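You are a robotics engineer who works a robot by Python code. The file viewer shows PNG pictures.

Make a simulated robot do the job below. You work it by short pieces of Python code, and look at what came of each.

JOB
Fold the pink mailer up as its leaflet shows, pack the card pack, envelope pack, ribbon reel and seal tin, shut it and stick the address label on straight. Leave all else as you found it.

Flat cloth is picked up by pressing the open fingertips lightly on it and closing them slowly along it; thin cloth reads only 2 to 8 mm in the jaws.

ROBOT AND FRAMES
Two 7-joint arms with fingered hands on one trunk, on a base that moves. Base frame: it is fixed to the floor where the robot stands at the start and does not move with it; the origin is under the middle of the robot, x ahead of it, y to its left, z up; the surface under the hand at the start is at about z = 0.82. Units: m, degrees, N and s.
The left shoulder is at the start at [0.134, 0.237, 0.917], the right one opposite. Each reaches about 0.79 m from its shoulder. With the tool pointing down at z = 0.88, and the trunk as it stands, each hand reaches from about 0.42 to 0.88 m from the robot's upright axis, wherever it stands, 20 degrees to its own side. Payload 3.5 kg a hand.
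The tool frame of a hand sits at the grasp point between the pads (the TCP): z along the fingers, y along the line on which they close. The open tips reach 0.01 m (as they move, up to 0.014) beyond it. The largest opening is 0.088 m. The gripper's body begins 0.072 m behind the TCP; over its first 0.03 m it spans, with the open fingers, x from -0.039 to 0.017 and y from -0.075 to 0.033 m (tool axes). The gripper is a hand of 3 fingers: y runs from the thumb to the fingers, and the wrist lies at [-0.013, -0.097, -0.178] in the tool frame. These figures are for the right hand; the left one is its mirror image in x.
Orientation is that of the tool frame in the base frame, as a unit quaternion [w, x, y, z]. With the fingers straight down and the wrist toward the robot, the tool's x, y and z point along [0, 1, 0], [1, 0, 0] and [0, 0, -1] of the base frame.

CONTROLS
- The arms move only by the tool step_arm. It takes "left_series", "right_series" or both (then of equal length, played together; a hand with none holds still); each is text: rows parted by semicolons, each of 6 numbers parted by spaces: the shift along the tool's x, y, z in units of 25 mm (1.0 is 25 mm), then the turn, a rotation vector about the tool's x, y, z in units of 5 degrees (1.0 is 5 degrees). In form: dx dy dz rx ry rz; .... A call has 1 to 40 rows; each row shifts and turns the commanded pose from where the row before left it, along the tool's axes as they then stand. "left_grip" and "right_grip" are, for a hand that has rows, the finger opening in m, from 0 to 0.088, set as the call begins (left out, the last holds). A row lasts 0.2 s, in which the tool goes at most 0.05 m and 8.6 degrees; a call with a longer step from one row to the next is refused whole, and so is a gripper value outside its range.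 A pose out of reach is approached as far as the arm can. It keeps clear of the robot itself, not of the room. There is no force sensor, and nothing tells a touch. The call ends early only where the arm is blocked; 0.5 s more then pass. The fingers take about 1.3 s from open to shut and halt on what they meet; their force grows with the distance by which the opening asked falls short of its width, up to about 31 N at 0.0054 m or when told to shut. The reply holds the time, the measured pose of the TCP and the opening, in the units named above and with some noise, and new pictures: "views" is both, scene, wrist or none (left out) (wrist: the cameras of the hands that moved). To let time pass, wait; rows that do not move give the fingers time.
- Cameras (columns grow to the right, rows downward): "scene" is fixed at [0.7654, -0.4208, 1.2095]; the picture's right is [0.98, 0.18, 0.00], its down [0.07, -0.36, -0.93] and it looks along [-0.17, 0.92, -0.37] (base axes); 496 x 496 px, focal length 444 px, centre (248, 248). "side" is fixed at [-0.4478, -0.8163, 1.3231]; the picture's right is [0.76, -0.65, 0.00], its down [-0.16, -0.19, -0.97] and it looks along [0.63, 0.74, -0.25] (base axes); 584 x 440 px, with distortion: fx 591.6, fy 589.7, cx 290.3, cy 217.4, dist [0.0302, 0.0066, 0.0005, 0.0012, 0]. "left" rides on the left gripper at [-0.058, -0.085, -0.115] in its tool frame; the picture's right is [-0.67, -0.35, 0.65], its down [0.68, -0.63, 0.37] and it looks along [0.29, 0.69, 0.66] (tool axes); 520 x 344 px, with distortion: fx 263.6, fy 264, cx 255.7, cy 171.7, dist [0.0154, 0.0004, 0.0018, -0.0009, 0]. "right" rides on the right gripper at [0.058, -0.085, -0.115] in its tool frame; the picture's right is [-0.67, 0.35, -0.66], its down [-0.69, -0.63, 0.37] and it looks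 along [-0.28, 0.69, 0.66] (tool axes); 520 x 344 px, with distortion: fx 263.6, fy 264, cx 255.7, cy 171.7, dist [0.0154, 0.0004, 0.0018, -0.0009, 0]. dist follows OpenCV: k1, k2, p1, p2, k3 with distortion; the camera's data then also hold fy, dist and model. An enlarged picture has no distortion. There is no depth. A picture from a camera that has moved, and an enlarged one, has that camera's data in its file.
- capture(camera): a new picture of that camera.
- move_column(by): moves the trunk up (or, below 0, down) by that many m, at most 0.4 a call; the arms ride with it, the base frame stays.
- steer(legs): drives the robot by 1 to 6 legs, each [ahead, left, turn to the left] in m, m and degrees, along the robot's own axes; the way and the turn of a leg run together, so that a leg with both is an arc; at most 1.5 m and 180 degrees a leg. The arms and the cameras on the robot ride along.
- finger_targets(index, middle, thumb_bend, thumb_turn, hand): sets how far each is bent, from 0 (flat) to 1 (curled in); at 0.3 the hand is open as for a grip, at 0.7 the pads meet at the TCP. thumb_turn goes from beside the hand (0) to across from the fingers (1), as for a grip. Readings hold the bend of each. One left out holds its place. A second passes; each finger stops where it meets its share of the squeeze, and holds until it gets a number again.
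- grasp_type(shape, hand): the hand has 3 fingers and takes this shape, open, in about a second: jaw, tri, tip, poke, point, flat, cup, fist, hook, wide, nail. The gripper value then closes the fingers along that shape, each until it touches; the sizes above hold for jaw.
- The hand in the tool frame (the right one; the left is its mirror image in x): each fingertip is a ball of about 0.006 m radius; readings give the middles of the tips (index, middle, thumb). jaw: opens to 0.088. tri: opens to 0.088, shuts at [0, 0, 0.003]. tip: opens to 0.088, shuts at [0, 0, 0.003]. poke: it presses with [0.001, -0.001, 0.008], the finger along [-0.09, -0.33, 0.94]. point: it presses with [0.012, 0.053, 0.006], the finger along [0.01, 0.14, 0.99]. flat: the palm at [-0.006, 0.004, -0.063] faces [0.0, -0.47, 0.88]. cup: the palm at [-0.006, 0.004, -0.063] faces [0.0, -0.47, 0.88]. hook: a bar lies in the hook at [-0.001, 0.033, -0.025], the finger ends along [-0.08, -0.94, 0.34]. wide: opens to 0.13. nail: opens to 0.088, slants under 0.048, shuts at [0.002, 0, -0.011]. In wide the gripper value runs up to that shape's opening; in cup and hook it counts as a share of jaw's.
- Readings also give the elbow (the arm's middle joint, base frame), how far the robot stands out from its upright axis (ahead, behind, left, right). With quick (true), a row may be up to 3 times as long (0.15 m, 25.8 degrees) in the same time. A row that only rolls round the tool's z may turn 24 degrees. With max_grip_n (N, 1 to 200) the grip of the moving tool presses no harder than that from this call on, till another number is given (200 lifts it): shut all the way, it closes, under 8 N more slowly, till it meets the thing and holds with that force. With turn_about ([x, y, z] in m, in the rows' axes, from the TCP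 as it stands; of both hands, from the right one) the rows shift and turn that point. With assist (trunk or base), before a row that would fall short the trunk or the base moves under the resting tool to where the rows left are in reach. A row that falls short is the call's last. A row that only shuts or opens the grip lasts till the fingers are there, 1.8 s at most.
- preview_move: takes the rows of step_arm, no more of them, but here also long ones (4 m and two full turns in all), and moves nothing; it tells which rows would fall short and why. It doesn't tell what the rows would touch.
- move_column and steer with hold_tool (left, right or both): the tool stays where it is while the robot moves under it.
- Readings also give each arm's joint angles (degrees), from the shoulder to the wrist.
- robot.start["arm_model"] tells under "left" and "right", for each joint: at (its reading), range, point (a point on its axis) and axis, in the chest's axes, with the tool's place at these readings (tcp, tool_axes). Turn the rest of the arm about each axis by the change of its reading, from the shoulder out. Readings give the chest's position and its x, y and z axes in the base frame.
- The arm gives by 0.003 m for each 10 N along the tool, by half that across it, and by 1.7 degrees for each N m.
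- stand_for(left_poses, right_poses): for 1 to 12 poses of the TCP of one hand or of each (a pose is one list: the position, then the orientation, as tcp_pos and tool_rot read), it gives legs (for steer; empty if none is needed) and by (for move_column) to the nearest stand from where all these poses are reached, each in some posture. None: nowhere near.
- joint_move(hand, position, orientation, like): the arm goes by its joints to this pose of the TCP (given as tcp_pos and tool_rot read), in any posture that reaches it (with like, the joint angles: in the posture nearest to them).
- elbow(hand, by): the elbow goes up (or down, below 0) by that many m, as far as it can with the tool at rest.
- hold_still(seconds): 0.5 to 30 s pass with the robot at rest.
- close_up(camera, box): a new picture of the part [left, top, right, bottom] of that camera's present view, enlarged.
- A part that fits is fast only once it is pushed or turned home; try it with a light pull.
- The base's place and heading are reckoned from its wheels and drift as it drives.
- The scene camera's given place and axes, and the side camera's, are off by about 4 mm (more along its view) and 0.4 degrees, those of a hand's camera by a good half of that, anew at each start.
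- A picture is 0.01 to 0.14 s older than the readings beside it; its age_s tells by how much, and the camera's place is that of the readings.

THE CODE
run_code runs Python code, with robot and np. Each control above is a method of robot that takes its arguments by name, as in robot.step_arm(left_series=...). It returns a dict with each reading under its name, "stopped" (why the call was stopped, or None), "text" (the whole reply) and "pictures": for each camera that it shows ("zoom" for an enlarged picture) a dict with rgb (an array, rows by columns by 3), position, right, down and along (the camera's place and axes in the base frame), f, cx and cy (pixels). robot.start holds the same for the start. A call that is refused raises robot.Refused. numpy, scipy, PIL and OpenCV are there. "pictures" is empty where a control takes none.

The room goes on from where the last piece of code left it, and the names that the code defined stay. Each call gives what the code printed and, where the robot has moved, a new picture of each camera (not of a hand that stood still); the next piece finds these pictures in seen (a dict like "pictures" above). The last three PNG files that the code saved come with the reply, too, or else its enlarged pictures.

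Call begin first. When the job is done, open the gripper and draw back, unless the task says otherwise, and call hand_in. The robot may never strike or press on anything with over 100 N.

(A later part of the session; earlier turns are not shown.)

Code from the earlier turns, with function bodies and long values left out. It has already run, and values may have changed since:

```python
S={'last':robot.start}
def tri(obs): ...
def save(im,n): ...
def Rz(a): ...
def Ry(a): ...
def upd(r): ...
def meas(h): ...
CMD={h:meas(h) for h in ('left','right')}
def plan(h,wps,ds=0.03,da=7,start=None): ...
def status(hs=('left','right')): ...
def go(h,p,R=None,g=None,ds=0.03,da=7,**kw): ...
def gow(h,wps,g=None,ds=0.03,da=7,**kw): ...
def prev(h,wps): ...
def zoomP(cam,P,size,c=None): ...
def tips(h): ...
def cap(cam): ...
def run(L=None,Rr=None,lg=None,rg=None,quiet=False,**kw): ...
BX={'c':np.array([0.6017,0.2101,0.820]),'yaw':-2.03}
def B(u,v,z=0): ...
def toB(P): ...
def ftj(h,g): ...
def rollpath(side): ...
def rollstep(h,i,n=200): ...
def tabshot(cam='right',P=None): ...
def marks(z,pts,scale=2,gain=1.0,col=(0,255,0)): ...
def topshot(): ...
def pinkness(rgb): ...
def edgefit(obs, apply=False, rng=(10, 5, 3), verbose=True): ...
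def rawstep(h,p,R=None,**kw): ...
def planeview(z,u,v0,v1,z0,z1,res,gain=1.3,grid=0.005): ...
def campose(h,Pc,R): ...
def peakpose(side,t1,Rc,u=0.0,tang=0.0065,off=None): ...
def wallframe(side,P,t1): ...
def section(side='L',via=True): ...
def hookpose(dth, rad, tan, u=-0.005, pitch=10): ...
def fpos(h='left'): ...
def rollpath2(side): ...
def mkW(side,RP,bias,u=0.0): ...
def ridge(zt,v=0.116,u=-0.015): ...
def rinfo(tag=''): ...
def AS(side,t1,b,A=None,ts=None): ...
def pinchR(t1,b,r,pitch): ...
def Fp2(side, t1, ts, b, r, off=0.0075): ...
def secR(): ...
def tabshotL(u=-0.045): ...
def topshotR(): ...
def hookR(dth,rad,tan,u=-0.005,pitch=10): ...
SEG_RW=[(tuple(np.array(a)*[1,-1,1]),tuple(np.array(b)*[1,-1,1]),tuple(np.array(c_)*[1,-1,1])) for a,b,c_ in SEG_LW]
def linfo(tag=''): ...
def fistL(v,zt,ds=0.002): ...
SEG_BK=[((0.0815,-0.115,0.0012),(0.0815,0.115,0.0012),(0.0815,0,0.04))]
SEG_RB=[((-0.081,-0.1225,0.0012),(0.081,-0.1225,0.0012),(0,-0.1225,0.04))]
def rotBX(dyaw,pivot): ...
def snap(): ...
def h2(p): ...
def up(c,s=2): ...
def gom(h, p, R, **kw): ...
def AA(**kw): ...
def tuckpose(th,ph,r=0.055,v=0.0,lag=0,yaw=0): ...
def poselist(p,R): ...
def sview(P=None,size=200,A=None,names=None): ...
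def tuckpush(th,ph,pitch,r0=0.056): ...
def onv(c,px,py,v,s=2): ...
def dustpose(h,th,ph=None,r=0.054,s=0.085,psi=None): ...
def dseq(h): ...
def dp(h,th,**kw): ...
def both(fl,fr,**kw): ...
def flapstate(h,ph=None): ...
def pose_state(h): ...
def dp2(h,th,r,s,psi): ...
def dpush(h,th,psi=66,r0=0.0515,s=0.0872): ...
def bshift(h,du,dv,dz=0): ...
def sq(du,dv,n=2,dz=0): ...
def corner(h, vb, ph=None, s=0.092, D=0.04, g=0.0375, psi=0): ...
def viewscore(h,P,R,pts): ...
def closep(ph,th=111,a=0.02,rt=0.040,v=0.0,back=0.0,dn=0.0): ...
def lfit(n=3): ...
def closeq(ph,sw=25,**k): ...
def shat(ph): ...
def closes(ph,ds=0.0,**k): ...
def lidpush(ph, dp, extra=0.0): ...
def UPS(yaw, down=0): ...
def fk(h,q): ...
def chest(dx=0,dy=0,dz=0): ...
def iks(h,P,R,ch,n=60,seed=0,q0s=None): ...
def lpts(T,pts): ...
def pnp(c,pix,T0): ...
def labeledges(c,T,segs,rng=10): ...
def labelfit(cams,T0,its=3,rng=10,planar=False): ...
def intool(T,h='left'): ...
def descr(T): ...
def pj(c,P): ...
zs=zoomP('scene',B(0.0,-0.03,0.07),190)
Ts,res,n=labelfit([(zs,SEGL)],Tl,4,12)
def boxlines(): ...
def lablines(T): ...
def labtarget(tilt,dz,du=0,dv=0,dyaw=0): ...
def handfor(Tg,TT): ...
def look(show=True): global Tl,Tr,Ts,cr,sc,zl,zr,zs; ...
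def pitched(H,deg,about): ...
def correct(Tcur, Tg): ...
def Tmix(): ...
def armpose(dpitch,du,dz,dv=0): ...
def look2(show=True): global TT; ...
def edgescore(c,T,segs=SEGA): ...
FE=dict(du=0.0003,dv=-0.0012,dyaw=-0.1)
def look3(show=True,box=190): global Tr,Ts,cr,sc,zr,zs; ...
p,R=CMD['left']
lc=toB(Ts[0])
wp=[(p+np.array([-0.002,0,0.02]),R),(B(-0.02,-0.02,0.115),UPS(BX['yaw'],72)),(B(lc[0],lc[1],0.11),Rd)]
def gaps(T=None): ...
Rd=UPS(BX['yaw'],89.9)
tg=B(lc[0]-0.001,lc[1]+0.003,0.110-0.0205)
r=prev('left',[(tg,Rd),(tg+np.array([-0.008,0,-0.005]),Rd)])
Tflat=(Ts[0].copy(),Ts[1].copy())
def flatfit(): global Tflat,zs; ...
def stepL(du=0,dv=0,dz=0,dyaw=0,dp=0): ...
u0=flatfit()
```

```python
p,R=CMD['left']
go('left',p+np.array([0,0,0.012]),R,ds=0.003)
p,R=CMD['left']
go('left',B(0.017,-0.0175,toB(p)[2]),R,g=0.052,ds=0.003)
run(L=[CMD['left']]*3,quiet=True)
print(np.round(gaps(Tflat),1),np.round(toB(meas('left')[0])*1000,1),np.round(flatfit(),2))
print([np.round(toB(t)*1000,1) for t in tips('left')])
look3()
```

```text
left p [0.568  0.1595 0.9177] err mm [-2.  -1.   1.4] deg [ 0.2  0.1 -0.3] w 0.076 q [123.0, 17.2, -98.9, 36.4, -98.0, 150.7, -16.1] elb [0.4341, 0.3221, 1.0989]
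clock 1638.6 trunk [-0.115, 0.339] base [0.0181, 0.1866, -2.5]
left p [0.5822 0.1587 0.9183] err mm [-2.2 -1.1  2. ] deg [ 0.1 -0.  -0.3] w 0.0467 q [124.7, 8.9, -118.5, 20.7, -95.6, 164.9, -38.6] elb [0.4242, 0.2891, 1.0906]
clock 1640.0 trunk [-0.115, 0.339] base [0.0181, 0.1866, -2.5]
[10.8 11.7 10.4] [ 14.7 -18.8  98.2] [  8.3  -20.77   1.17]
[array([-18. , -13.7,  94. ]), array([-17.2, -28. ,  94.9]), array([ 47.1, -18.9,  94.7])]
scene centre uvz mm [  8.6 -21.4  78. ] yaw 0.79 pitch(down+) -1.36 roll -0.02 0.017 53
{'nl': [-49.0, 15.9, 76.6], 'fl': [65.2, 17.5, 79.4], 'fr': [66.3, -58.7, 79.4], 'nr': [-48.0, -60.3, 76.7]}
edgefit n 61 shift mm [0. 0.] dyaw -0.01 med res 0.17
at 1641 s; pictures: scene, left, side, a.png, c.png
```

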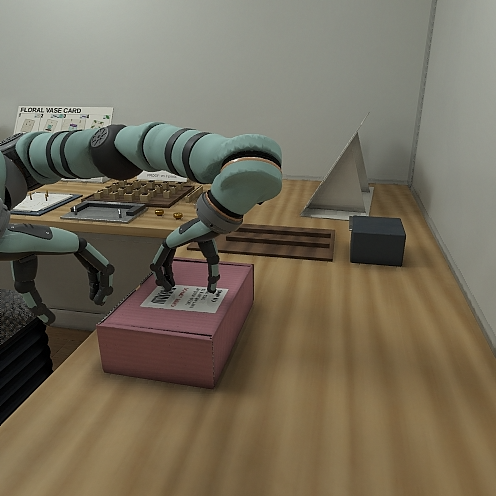

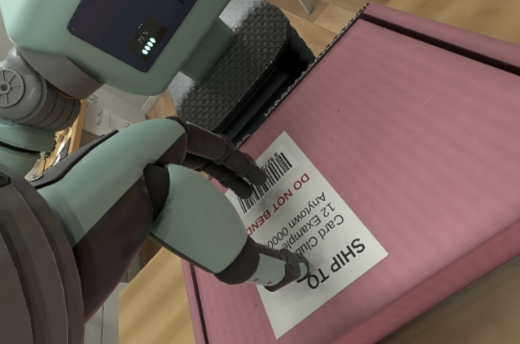

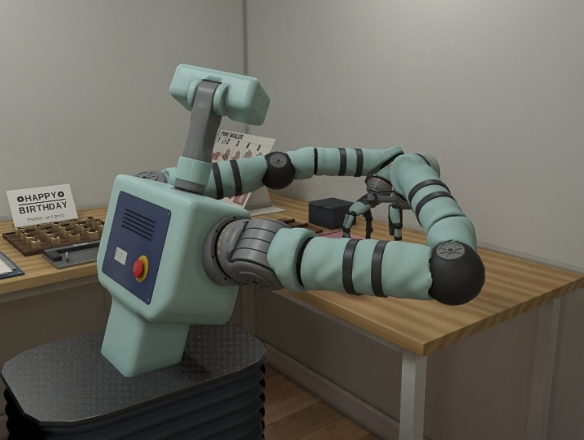

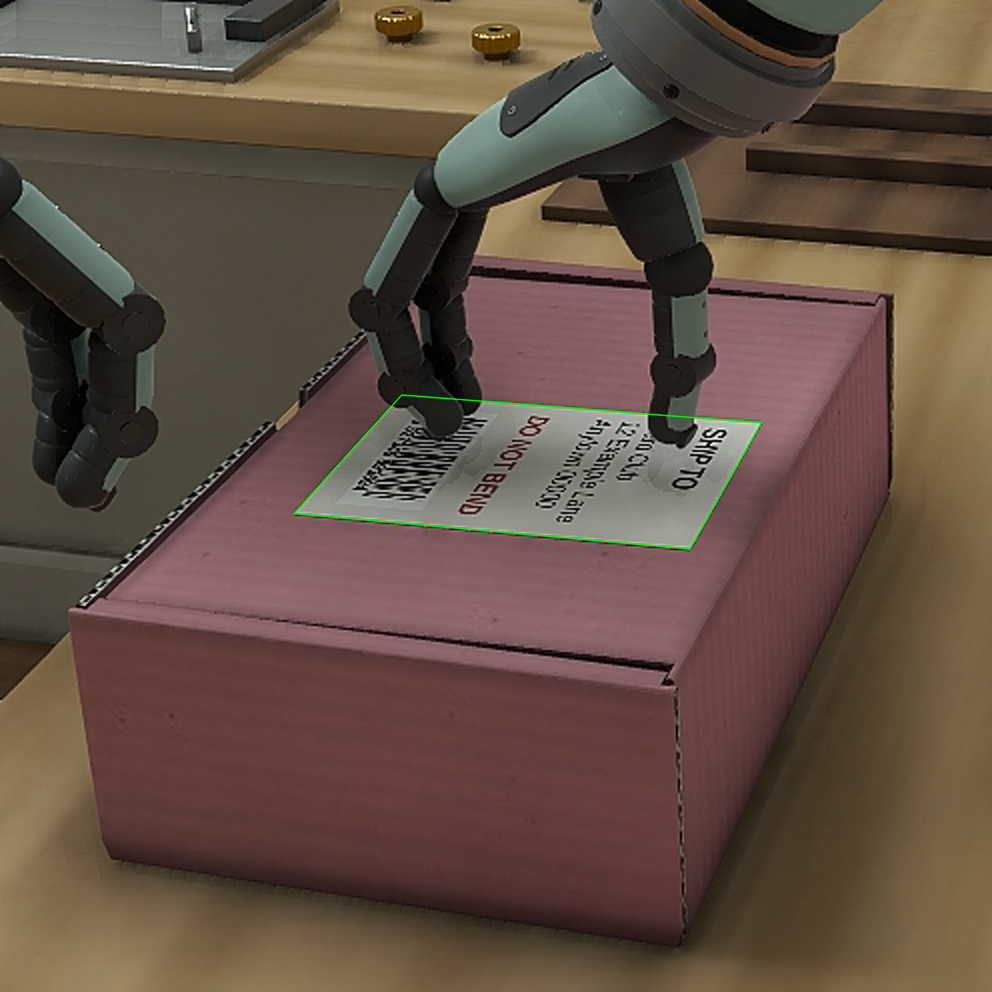

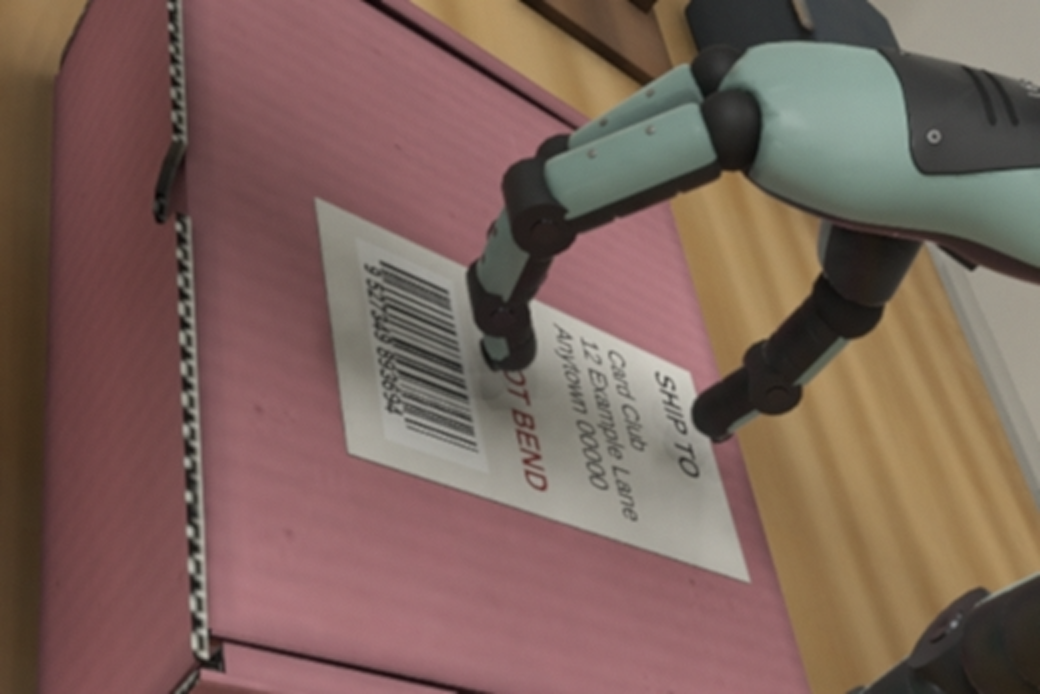

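```python
Tflat=(Ts[0].copy(),Ts[1].copy())
u0=flatfit(); print(np.round(u0,2))
p,R=CMD['left']; q=toB(p)
go('left',B(0.013,-0.0175,q[2]-0.008),Rz(BX['yaw'])@Ry(-0.3)@Rz(-BX['yaw'])@R,ds=0.002)
for i in range(8):
    g=gaps(Tflat); print(i,np.round(g,1),np.round(toB(meas('left')[0])*1000,1),S['last']['left_fingertips'])
    m=(g[0]+g[2])/2
    if m<-0.5: break
    stepL(dz=-min(max(m+0.7,0.5),1.5)/1000)
print(np.round(flatfit(),2))
for i in range(3):
    stepL(du=-0.0015); f=flatfit()
    print(i,np.round(gaps(Tflat),1),np.round(toB(meas('left')[0])*1000,1),np.round(f,2),[round(toB(t)[0]*1000,1) for t in tips('left')])
edgefit([(zs,SEG_BK+SEG_RB+SEG_RW)])
```

```text
[  8.6  -21.38   0.78]
left p [0.5782 0.159  0.9088] err mm [-2.2 -1.   0.5] deg [ 0.  -0.1 -0.4] w 0.0521 q [125.6, 14.1, -111.7, 31.4, -86.8, 149.1, -20.7] elb [0.4323, 0.3108, 1.1013]
clock 1641.9 trunk [-0.116, 0.339] base [0.0181, 0.1866, -2.5]
0 [1.  1.9 0.7] [ 10.8 -18.6  88.8] [[-0.005, 0.0328, 0.004], [0.0093, 0.0319, 0.0031], [-0.0001, -0.0323, 0.0037]]
1 [-0.1  0.8 -0.5] [  9.9 -18.6  87.6] [[-0.005, 0.0328, 0.004], [0.0093, 0.0319, 0.0031], [-0.0001, -0.0323, 0.0037]]
2 [ 0.2  1.2 -0.1] [  9.8 -18.5  88. ] [[-0.005, 0.0328, 0.004], [0.0093, 0.0319, 0.0031], [-0.0001, -0.0323, 0.0037]]
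3 [-0.4  0.5 -0.8] [  9.6 -18.2  87.3] [[-0.005, 0.0328, 0.004], [0.0093, 0.0319, 0.0031], [-0.0001, -0.0323, 0.0037]]
[  8.66 -21.48   0.73]
0 [-0.4  0.4 -0.7] [  8.4 -18.4  87.3] [  8.65 -21.44   0.66] [np.float64(-24.3), np.float64(-23.7), np.float64(40.8)]
1 [-1.1 -1.4 -1.4] [  7.4 -18.6  86.6] [  8.63 -21.37   0.74] [np.float64(-25.3), np.float64(-25.1), np.float64(39.8)]
2 [-1.5 -1.8 -1.7] [  6.6 -18.6  86.2] [  8.61 -21.38   0.79] [np.float64(-26.1), np.float64(-25.9), np.float64(39.0)]
edgefit n 60 shift mm [-0.  0.] dyaw 0.03 med res 0.16
at 1647 s; pictures: scene, left, side, 2742_zoom.png, 2744_zoom.png, 2746_zoom.png
```

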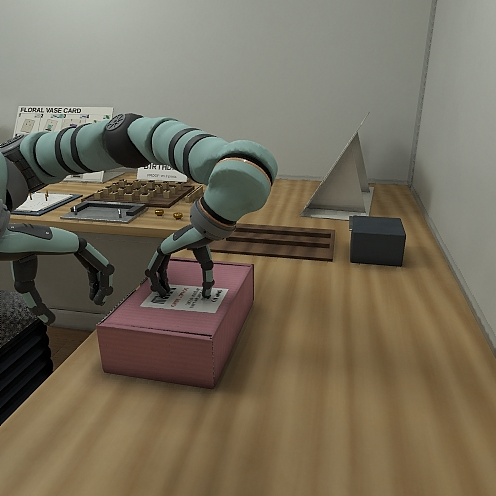

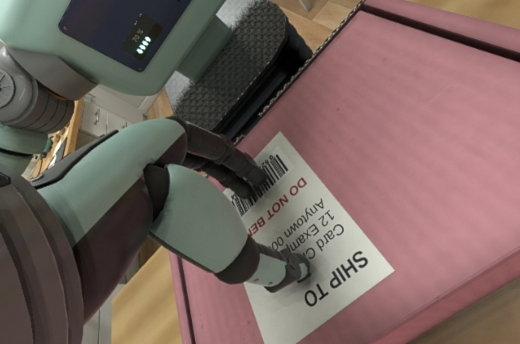

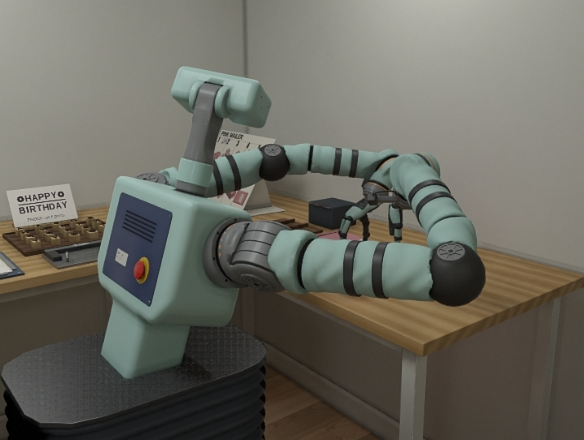

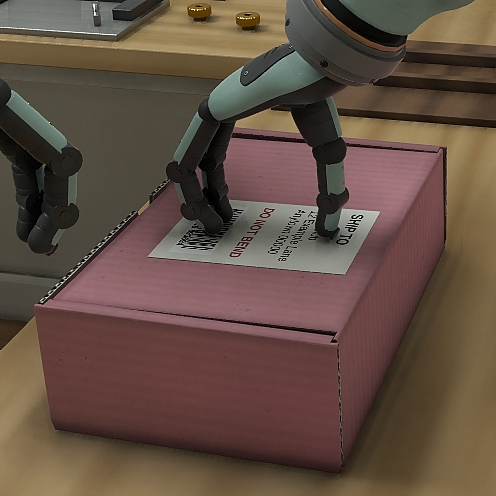

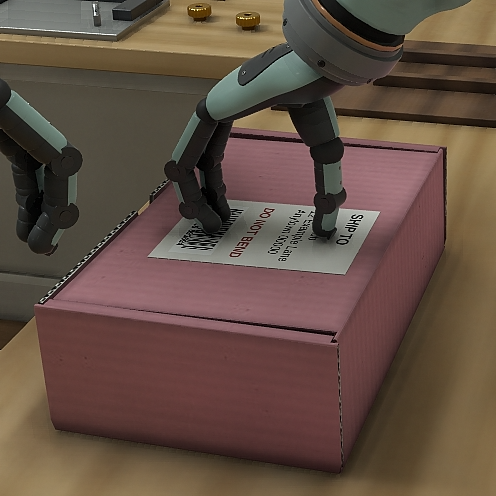

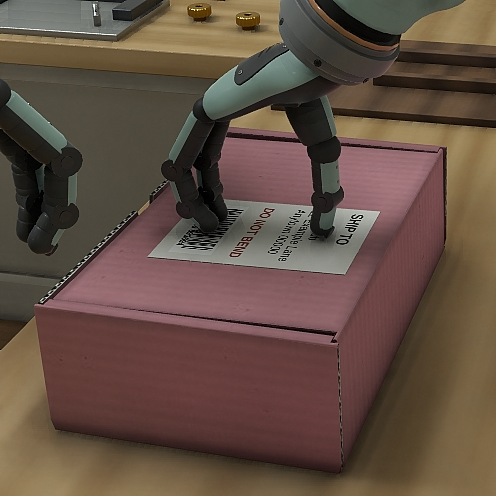

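```python
print(S['last']['left_fingertips'],S['last']['left_bend']); status()
look3(False)
z1=zoomP('scene',B(0.005,-0.02,0.082),85)
cl=cap('left'); z2=zoomP('left',B(0.005,-0.02,0.08),200,cl)
z3=zoomP('right',B(0.005,-0.02,0.08),110)
save(up(z1),'a.png'); save(up(z2),'b.png'); save(up(z3),'c.png')
```

```text
[[-0.005, 0.0328, 0.004], [0.0092, 0.0325, 0.0043], [-0.0001, -0.0323, 0.0037]] [0.46, 0.46, 0.46, 0.99]
left p [0.574  0.1592 0.9062] err mm [-1.9 -1.   0.7] deg [-0.1 -0.2 -0.4] w 0.0531 q [125.5, 16.4, -108.8, 36.3, -85.1, 144.4, -14.7] elb [0.4353, 0.3183, 1.1037]
right p [ 0.5064 -0.0208  0.9749] err mm [-0.2  0.9 -0.1] deg [ 0.2  0.  -0.1] w 0.0394 q [66.2, 84.1, -20.8, 124.8, 117.4, -74.4, 31.3] elb [0.2563, -0.3309, 1.0308]
clock 1646.7 trunk [-0.116, 0.339] base [0.0181, 0.1866, -2.5]
scene centre uvz mm [  8.5 -21.2  77.9] yaw 0.82 pitch(down+) -1.35 roll 0.00 0.032 49
{'nl': [-49.1, 16.1, 76.6], 'fl': [65.1, 17.7, 79.3], 'fr': [66.2, -58.5, 79.3], 'nr': [-48.0, -60.1, 76.6]}
edgefit n 61 shift mm [0. 0.] dyaw -0.02 med res 0.16
at 1647 s; pictures: a.png, b.png, c.png
```

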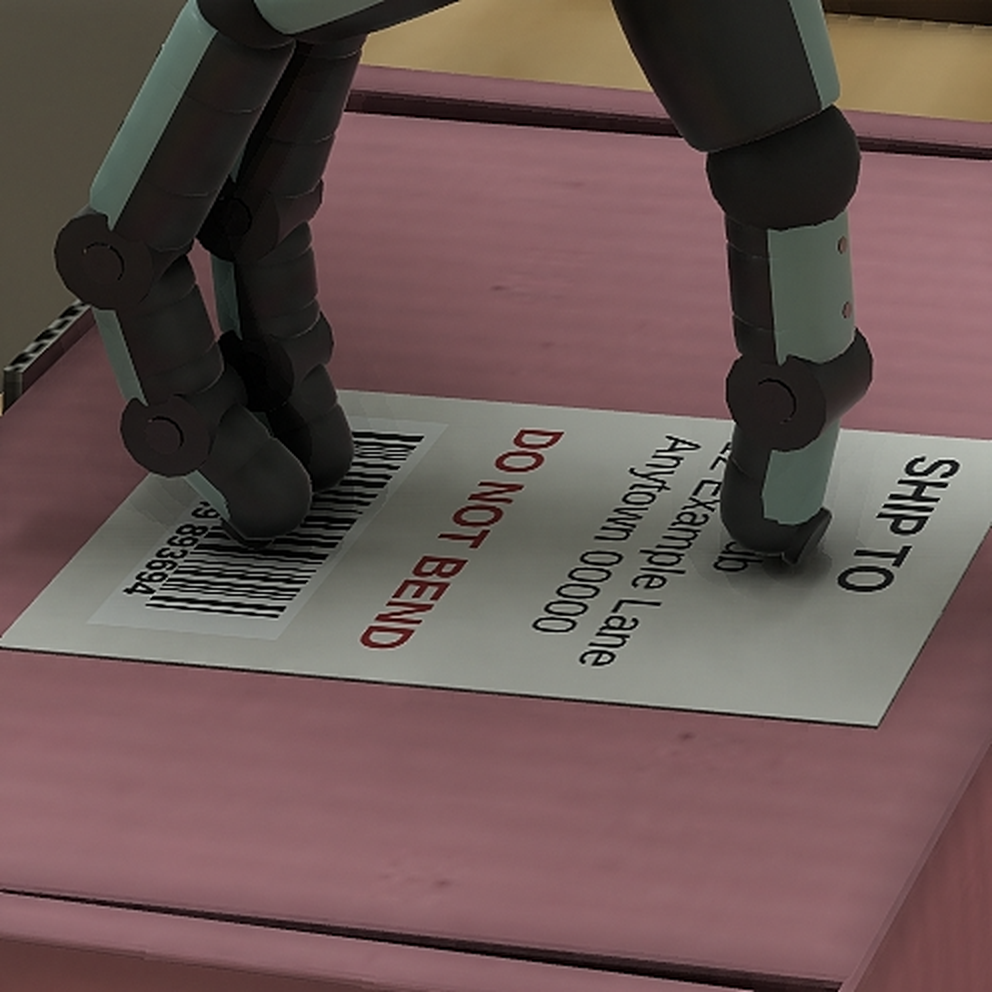

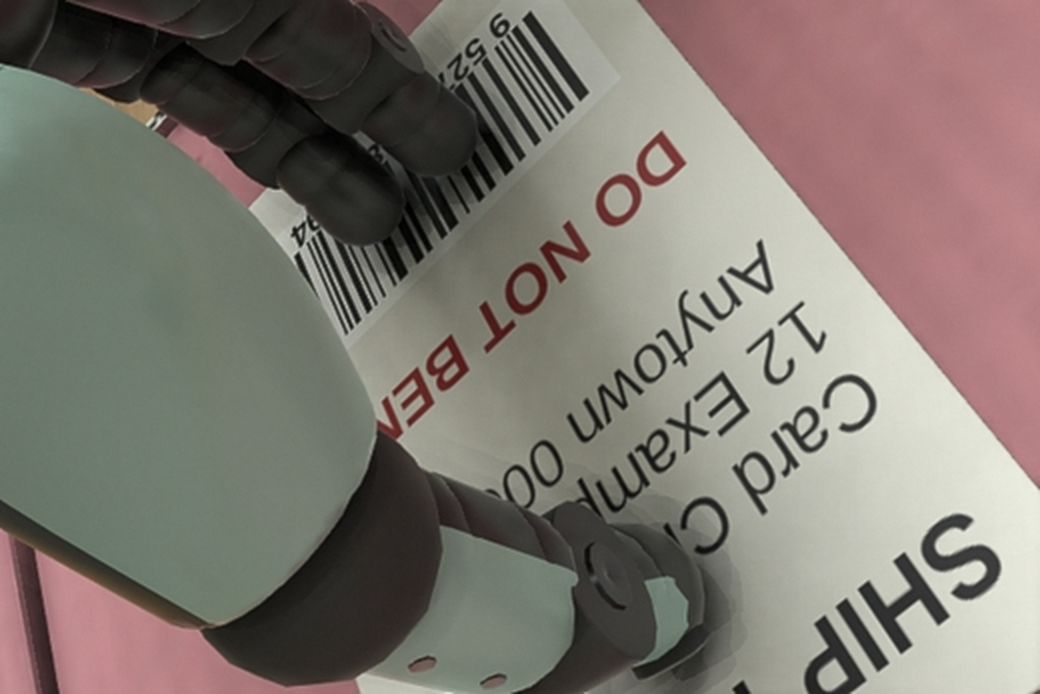

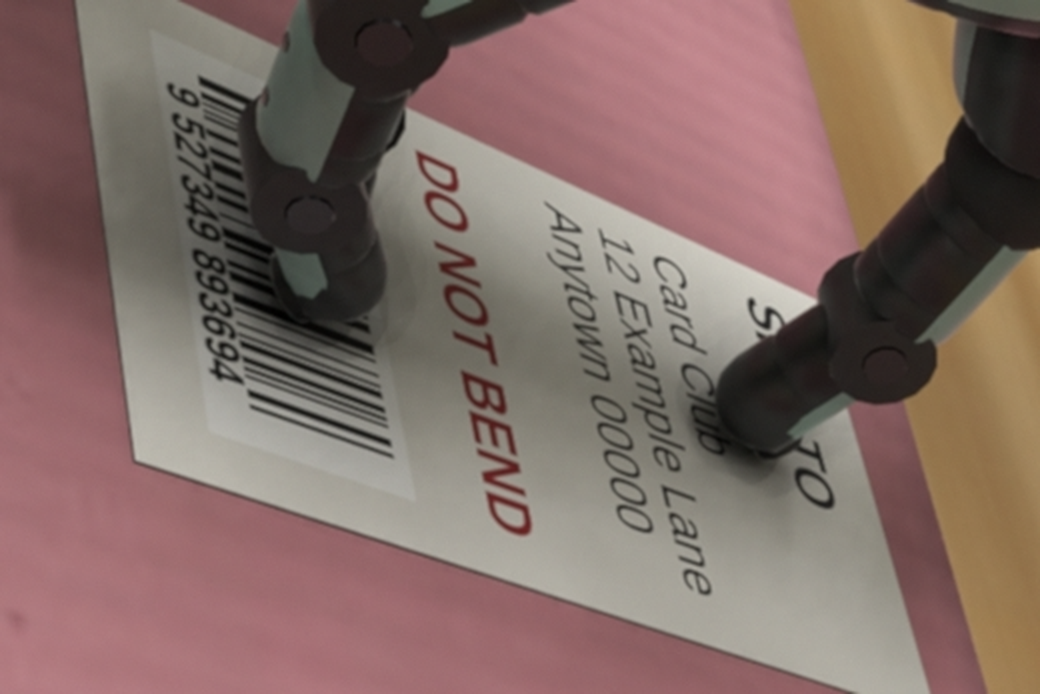

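```python
p,R=CMD['left']
gow('left',[(p+np.array([0,0,0.012]),R),(B(0.015,-0.018,0.125),UPS(BX['yaw'],78))],ds=0.006,da=3)
r=robot.finger_targets(index=0.1,middle=0.1,thumb_bend=0.3,hand='left'); upd(r)
upd(robot.hold_still(seconds=1.0))
print(S['last']['left_fingertips'],S['last']['left_bend'])
print([np.round(toB(t)*1000,1) for t in tips('left')])
look3()
```

```text
left p [0.5797 0.158  0.9451] err mm [-2.7 -1.4  0.1] deg [-0.  -0.2 -0.4] w 0.0531 q [128.0, 24.2, -97.4, 49.6, -88.7, 131.0, 2.6] elb [0.4322, 0.3545, 1.1385]
clock 1649.1 trunk [-0.116, 0.339] base [0.0181, 0.1866, -2.5]
[[-0.0078, 0.0721, -0.011], [0.0097, 0.078, -0.0063], [0.0031, -0.05, 0.0008]] [0.1, 0.1, 0.31, 1.0]
[array([-60.5, -11.1, 120.6]), array([-65.4, -28.5, 114.8]), array([ 61.3, -23.1, 134.9])]
scene centre uvz mm [  8.4 -20.9  77.7] yaw 0.85 pitch(down+) -1.27 roll -0.03 0.014 56
{'nl': [-49.3, 16.4, 76.4], 'fl': [64.9, 18.1, 79.0], 'fr': [66.1, -58.1, 79.0], 'nr': [-48.2, -59.8, 76.5]}
edgefit n 62 shift mm [-0.  0.] dyaw -0.0 med res 0.17
at 1651 s; pictures: scene, left, side, a.png, c.png
```

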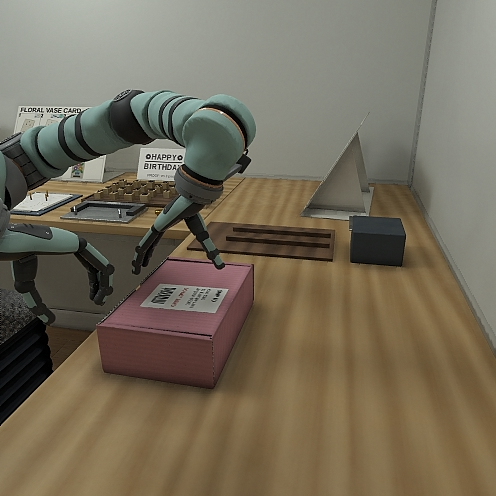

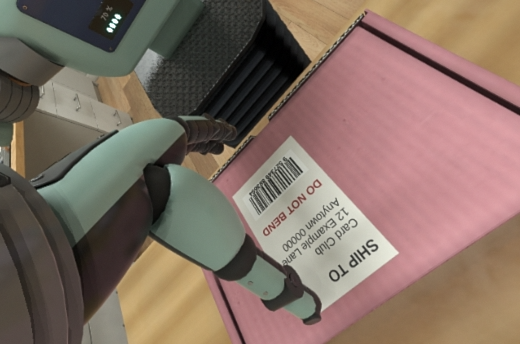

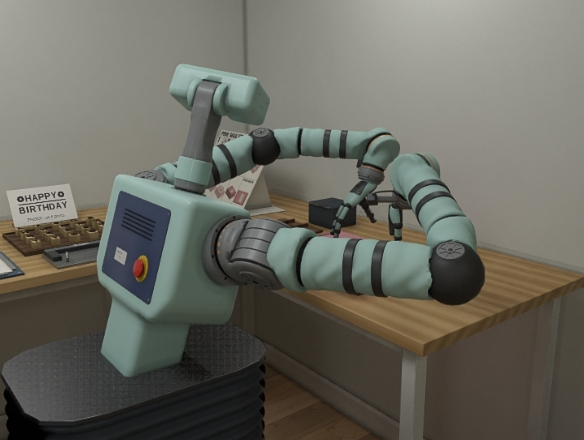

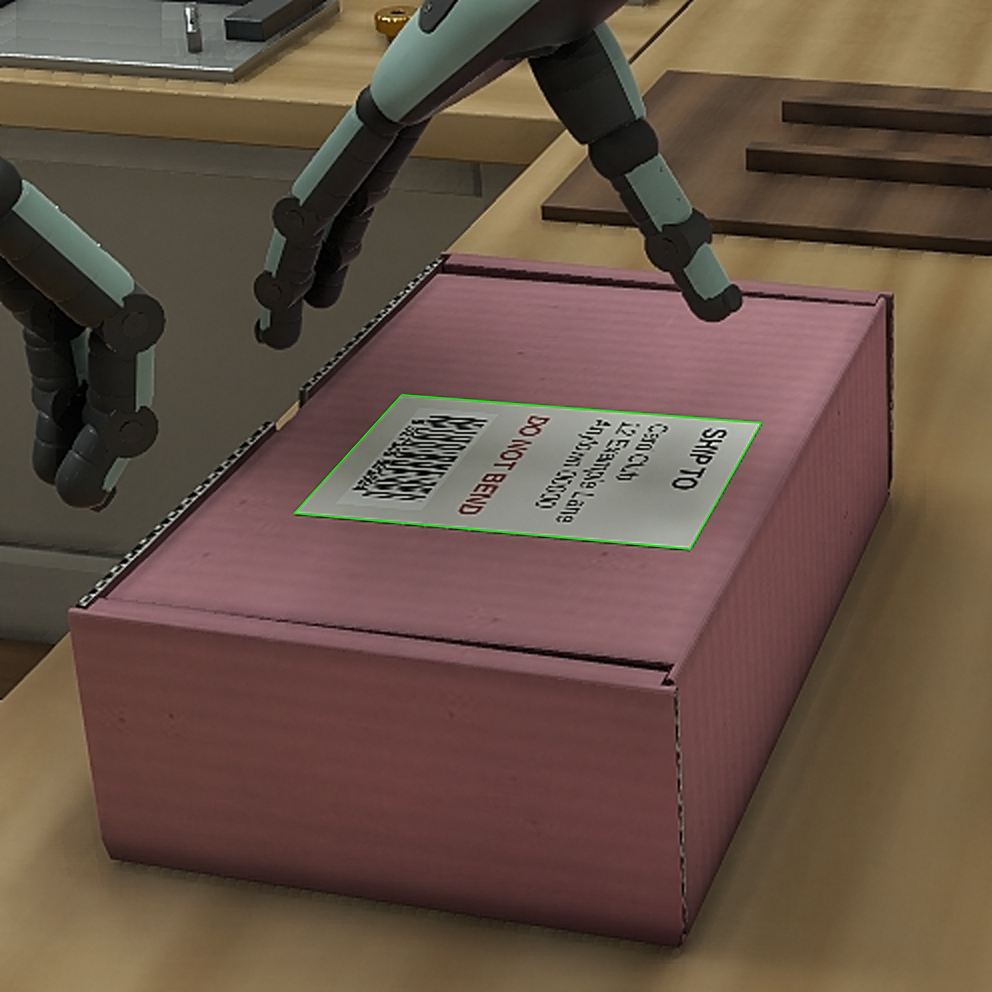

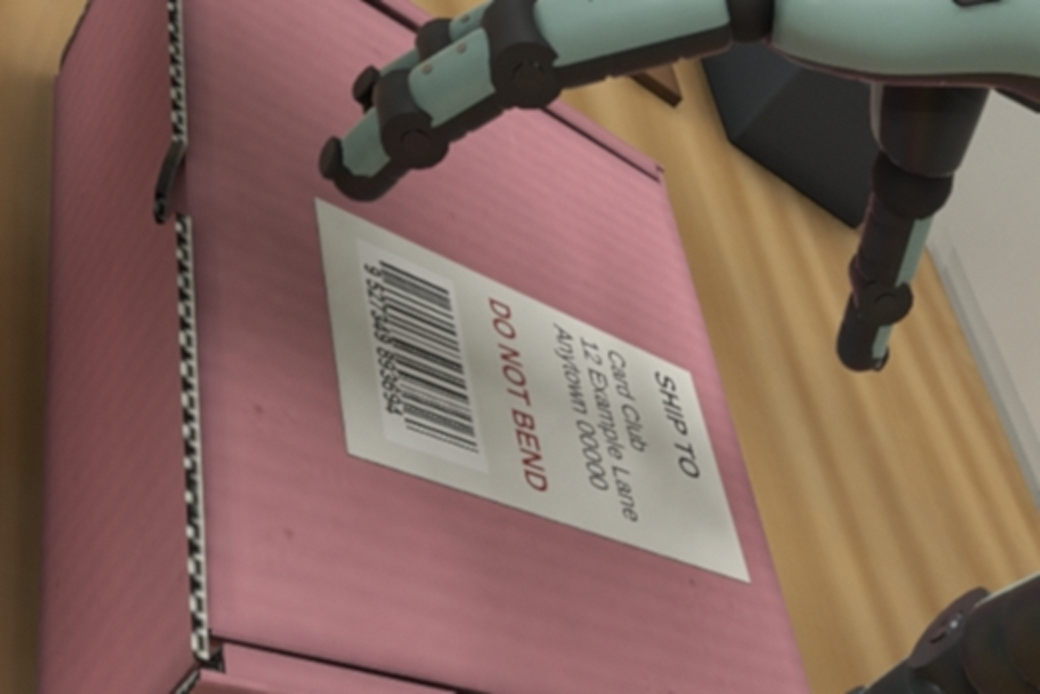

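```python
r=robot.finger_targets(index=0.0,middle=0.0,thumb_bend=0.08,hand='left'); upd(r)
upd(robot.hold_still(seconds=1.0))
print(S['last']['left_fingertips'],S['last']['left_bend'])
Tflat=(Ts[0].copy(),Ts[1].copy())
def tippose(h,i,P,R):
    t=np.array(S['last'][h+'_fingertips'][i]); return (P-R@t,R)
Rd=UPS(BX['yaw'],78)
Hh=tippose('left',1,B(-0.03,-0.020,0.077+0.006+0.02),Rd); Hl=tippose('left',1,B(-0.03,-0.020,0.077+0.006+0.004),Rd)
print([np.round(toB(Hl[0]+Hl[1]@np.array(t))*1000,1) for t in S['last']['left_fingertips']])
r=prev('left',[Hh,Hl,(Hl[0]-np.array([0,0,0.007]),Rd)])
```

```text
[[-0.0102, 0.0812, -0.0212], [0.0094, 0.089, -0.016], [0.0048, -0.0625, -0.0049]] [0.01, 0.01, 0.1, 1.0]
[array([-23.5,  -0.4,  93.7]), array([-30., -20.,  87.]), array([120.5, -15.4, 107.6])]
left hand would fall short: row 1 (row 1: the arm is stretched; short by 0.005 m and 0.0 degrees; another posture of the arm reaches the last pose; with assist the robot looks for a place from which the rows are in reach)
left fingertips at the last pose, as now bent (base frame): [[0.542, 0.178, 0.908], [0.534, 0.159, 0.901], [0.685, 0.157, 0.922]]
at 1653 s; pictures: scene, left, side
```

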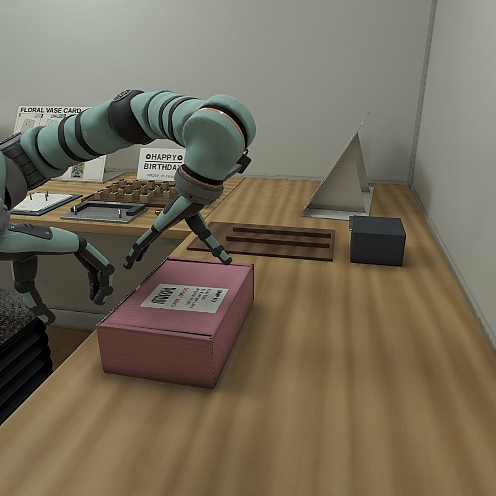

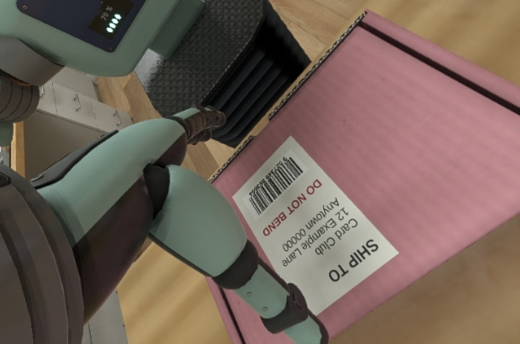

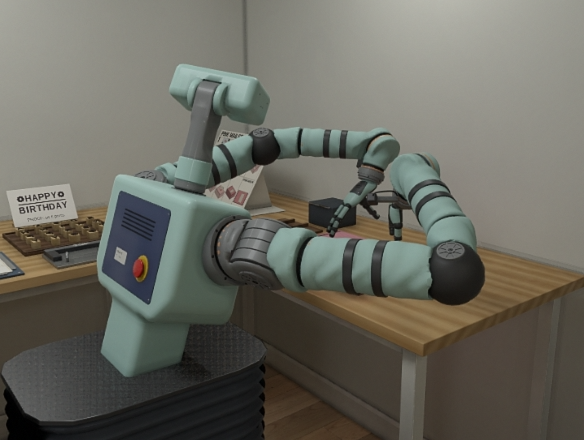

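```python
Rd=UPS(BX['yaw'],69)
Hh=tippose('left',1,B(-0.028,-0.020,0.077+0.006+0.025),Rd); Hl=tippose('left',1,B(-0.028,-0.020,0.077+0.006+0.003),Rd)
r=prev('left',[Hh,Hl,(Hl[0]-np.array([0,0,0.007]),Rd)])
if 'every row' in r['text']:
    gow('left',[Hh],ds=0.008,da=2); gow('left',[Hl],ds=0.003,da=2)
    print(np.round(gaps(Tflat),1),[np.round(toB(t)*1000,1) for t in tips('left')],np.round(flatfit(),2))
    P=tips('left')[1]
    z1=zoomP('scene',P,85); z3=zoomP('right',P,90)
    save(up(z1),'a.png'); save(up(z3),'c.png')
```

```text
every row is in reach
left fingertips at the last pose, as now bent (base frame): [[0.543, 0.178, 0.908], [0.536, 0.159, 0.9], [0.682, 0.157, 0.945]]
left p [0.6263 0.1629 0.9468] err mm [-2.2 -1.9  1.8] deg [ 0.2 -0.3 -0.6] w 0.1299 q [128.2, 21.8, -99.0, 42.1, -92.0, 126.3, -0.2] elb [0.4282, 0.3419, 1.1359]
clock 1655.0 trunk [-0.116, 0.339] base [0.0181, 0.1866, -2.5]
left p [0.6259 0.1635 0.9234] err mm [-2.6 -1.3  0.4] deg [ 0.2 -0.3 -0.6] w 0.1299 q [125.8, 22.2, -97.9, 44.7, -91.9, 122.4, 3.3] elb [0.4358, 0.347, 1.126]
clock 1656.9 trunk [-0.116, 0.339] base [0.0181, 0.1866, -2.5]
[10.7  3.7 44.5] [array([-25. ,  -0.9,  93.7]), array([-31.6, -19.3,  86.6]), array([114.7, -17.5, 130.6])] [  8.39 -20.87   0.82]
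at 1657 s; pictures: scene, left, side, a.png, c.png
```

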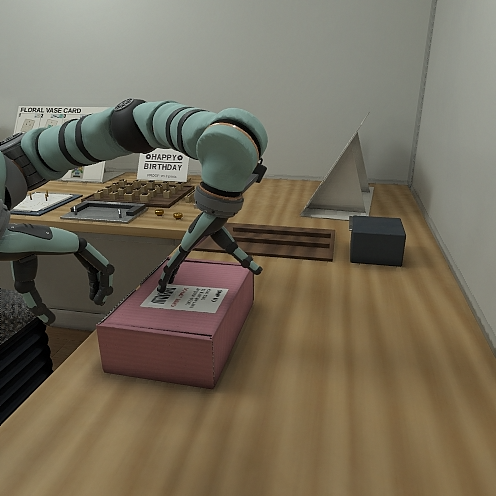

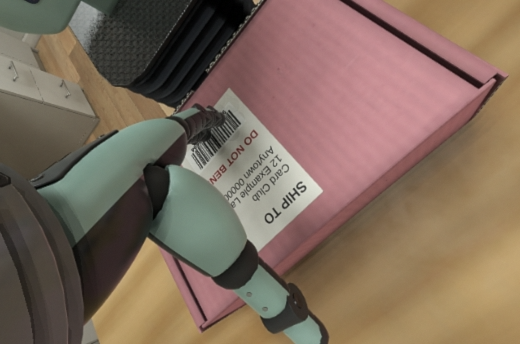

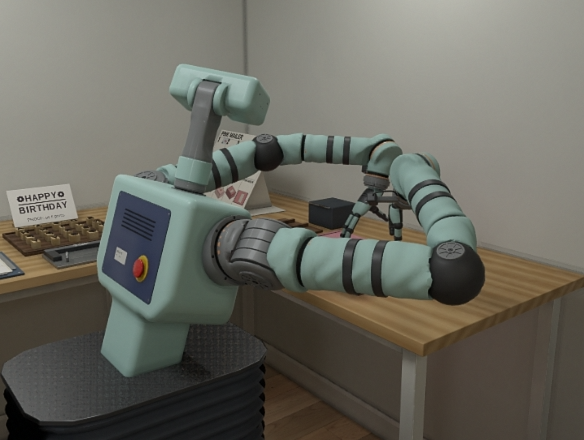

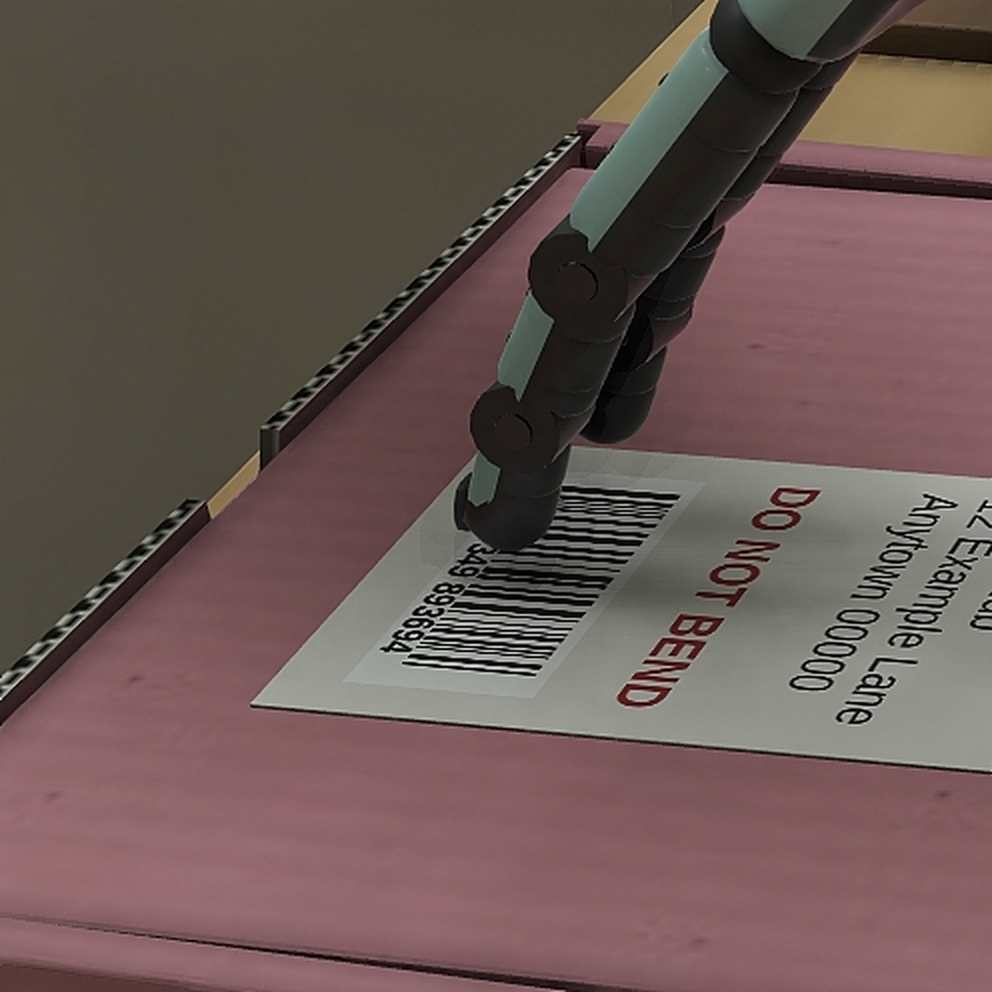

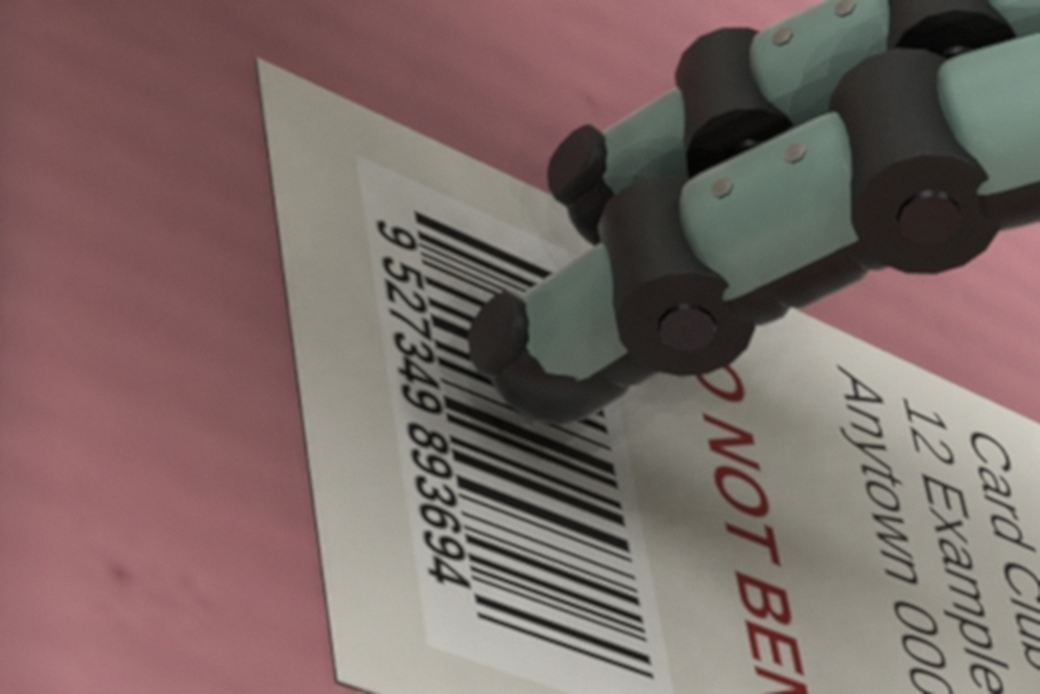

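```python
P,e=tri([(z1,*h2((511,505))),(z3,*h2((548,362)))]); print(toB(P)*1000,e)
stepL(du=0.008,dv=-0.001); stepL(dz=-0.0025)
u0=flatfit(); print(np.round(gaps(Tflat),1),np.round(u0,2))
for i in range(9):
    g=gaps(Tflat)[1]
    stepL(du=-0.0012,dz=-0.0006 if g>-1.6 else 0); f=flatfit()
    print(i,np.round(gaps(Tflat)[1],1),np.round(toB(tips('left')[1])*1000,1),np.round(f,2),S['last']['left_fingertips'][1])
    if abs(f[0]-u0[0])>0.5: break
edgefit([(zs,SEG_BK+SEG_RB+SEG_RW)])
P=tips('left')[1]
z1=zoomP('scene',P,85); z3=zoomP('right',P,90)
save(up(z1),'a.png'); save(up(z3),'c.png')
```

```text
[-29.6383 -19.4196  86.3794] [0.00036263189803011233, 0.0003626318980300959]
[ 8.5  1.4 42.3] [  8.37 -20.92   0.9 ]
0 -0.2 [-24.7 -21.2  82.8] [  8.38 -20.9    0.87] [0.0083, 0.0898, -0.0169]
1 -0.6 [-25.2 -20.8  82.4] [  8.38 -20.9    0.89] [0.0083, 0.0898, -0.0169]
2 -0.4 [-26.5 -19.9  82.6] [  8.38 -20.9    0.85] [0.0083, 0.0898, -0.0169]
3 -1.0 [-27.9 -21.3  82. ] [  8.38 -20.88   0.85] [0.0083, 0.0898, -0.0169]
4 -2.5 [-28.2 -20.7  80.4] [  8.38 -20.9    0.86] [0.0086, 0.0892, -0.0158]
5 -1.5 [-32.4 -20.7  81.4] [  8.73 -21.78   1.57] [0.0086, 0.0902, -0.0166]
6 -1.5 [-31.9 -20.5  81.3] [  8.73 -21.78   1.57] [0.0089, 0.0891, -0.0169]
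7 -3.4 [-35.3 -20.5  79.4] [  8.76 -21.84   1.66] [0.009, 0.0901, -0.0159]
8 -2.5 [-36.3 -21.4  80.3] [  8.73 -21.82   1.58] [0.0101, 0.0902, -0.0177]
edgefit n 61 shift mm [ 0. -0.] dyaw 0.02 med res 0.14
at 1667 s; pictures: scene, left, side, a.png, c.png
```

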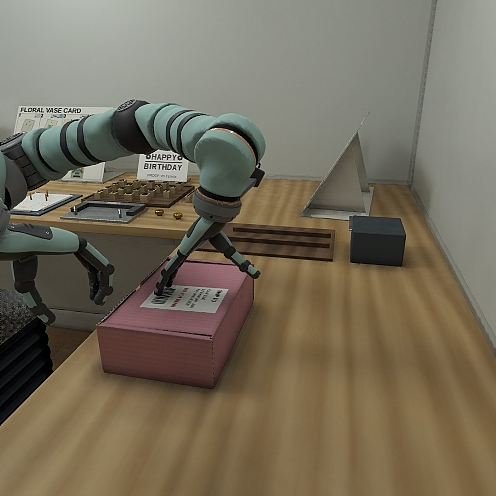

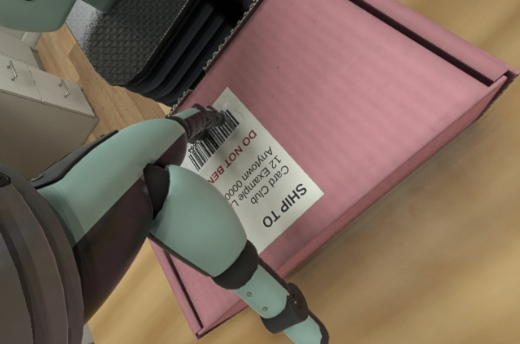

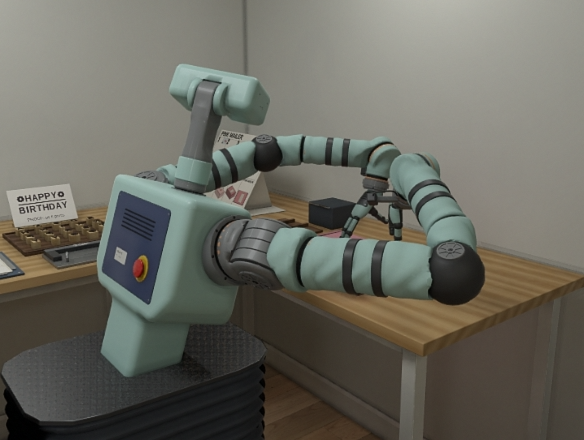

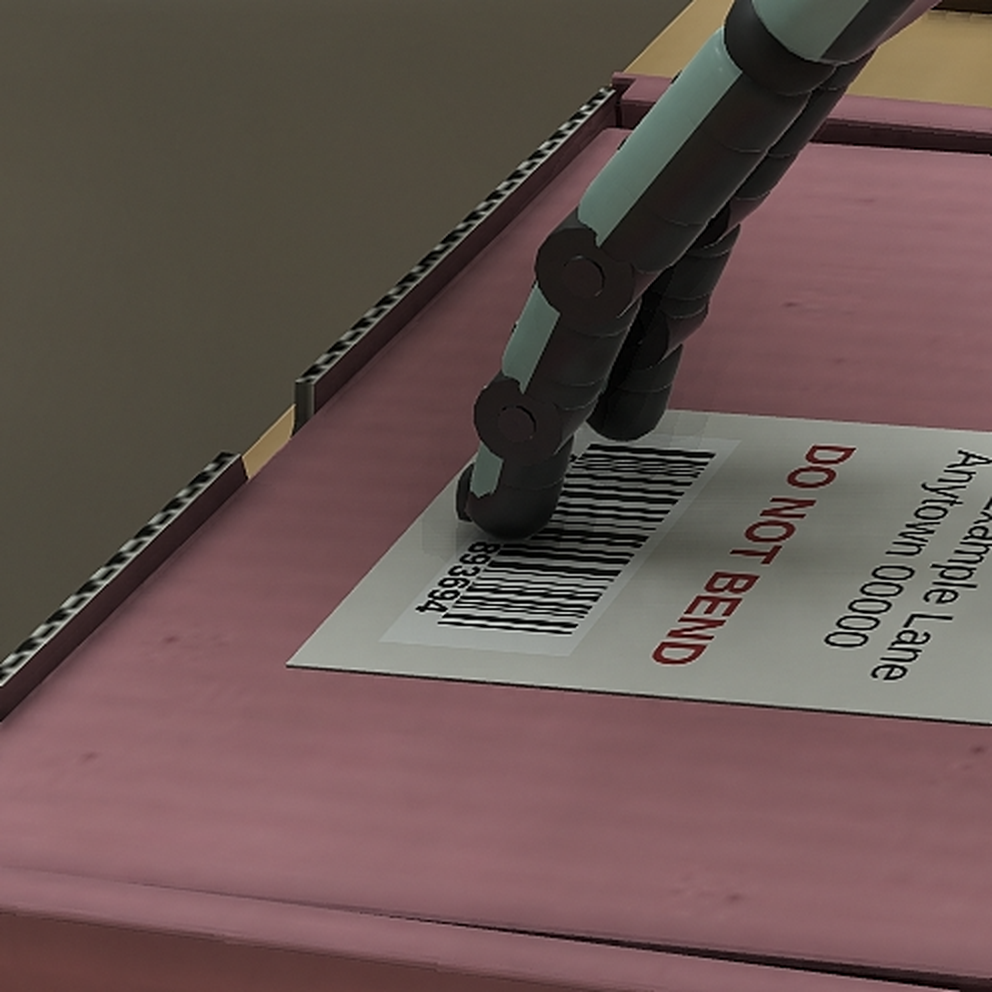

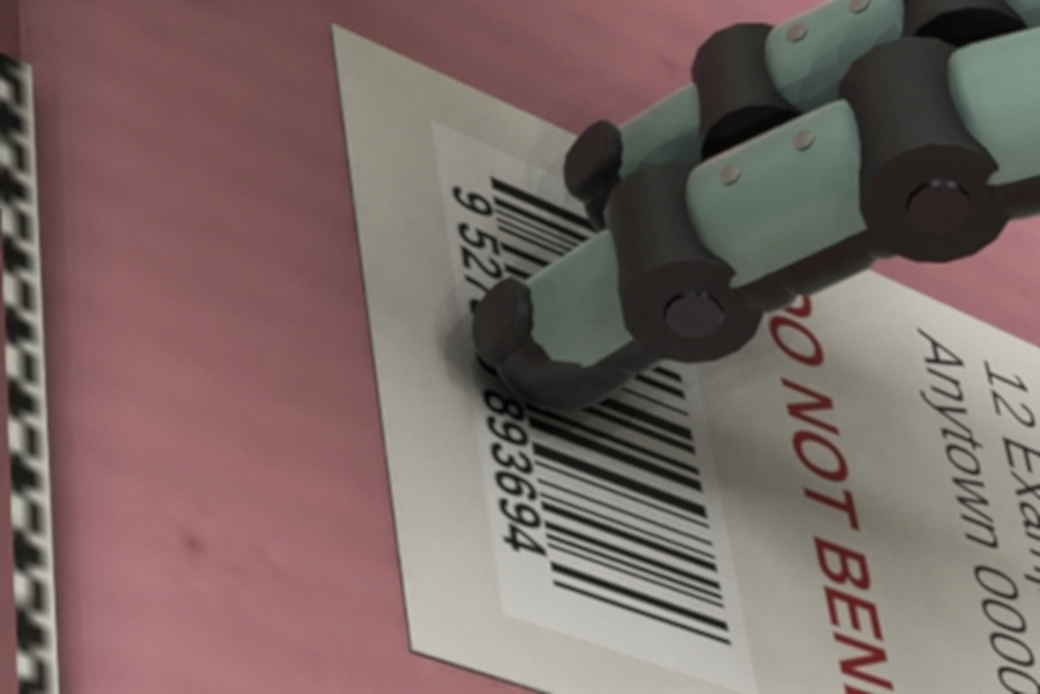

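```python
look3(False)
p,R=CMD['left']
go('left',p+np.array([0,0,0.03]),R,ds=0.004)
upd(robot.hold_still(seconds=1.0))
look3()
```

```text
scene centre uvz mm [  8.2 -20.6  77.1] yaw 1.02 pitch(down+) -1.60 roll 0.02 0.031 53
{'nl': [-49.6, 16.4, 75.5], 'fl': [64.7, 18.5, 78.7], 'fr': [66.0, -57.7, 78.6], 'nr': [-48.2, -59.7, 75.4]}
edgefit n 62 shift mm [-0.  0.] dyaw 0.02 med res 0.18
left p [0.6223 0.1632 0.9469] err mm [-3.4 -0.7  0.6] deg [ 0.2 -0.2 -0.4] w 0.1302 q [128.3, 22.6, -98.5, 44.2, -91.7, 125.4, 1.5] elb [0.4334, 0.3443, 1.1378]
clock 1669.3 trunk [-0.116, 0.339] base [0.0181, 0.1866, -2.5]
scene centre uvz mm [  8.2 -20.6  77. ] yaw 0.83 pitch(down+) -1.68 roll 0.01 0.019 56
{'nl': [-49.4, 16.7, 75.4], 'fl': [64.8, 18.3, 78.7], 'fr': [65.9, -57.9, 78.7], 'nr': [-48.3, -59.5, 75.4]}
edgefit n 63 shift mm [-0.   0.1] dyaw 0.02 med res 0.17
at 1670 s; pictures: scene, left, side, a.png, c.png
```

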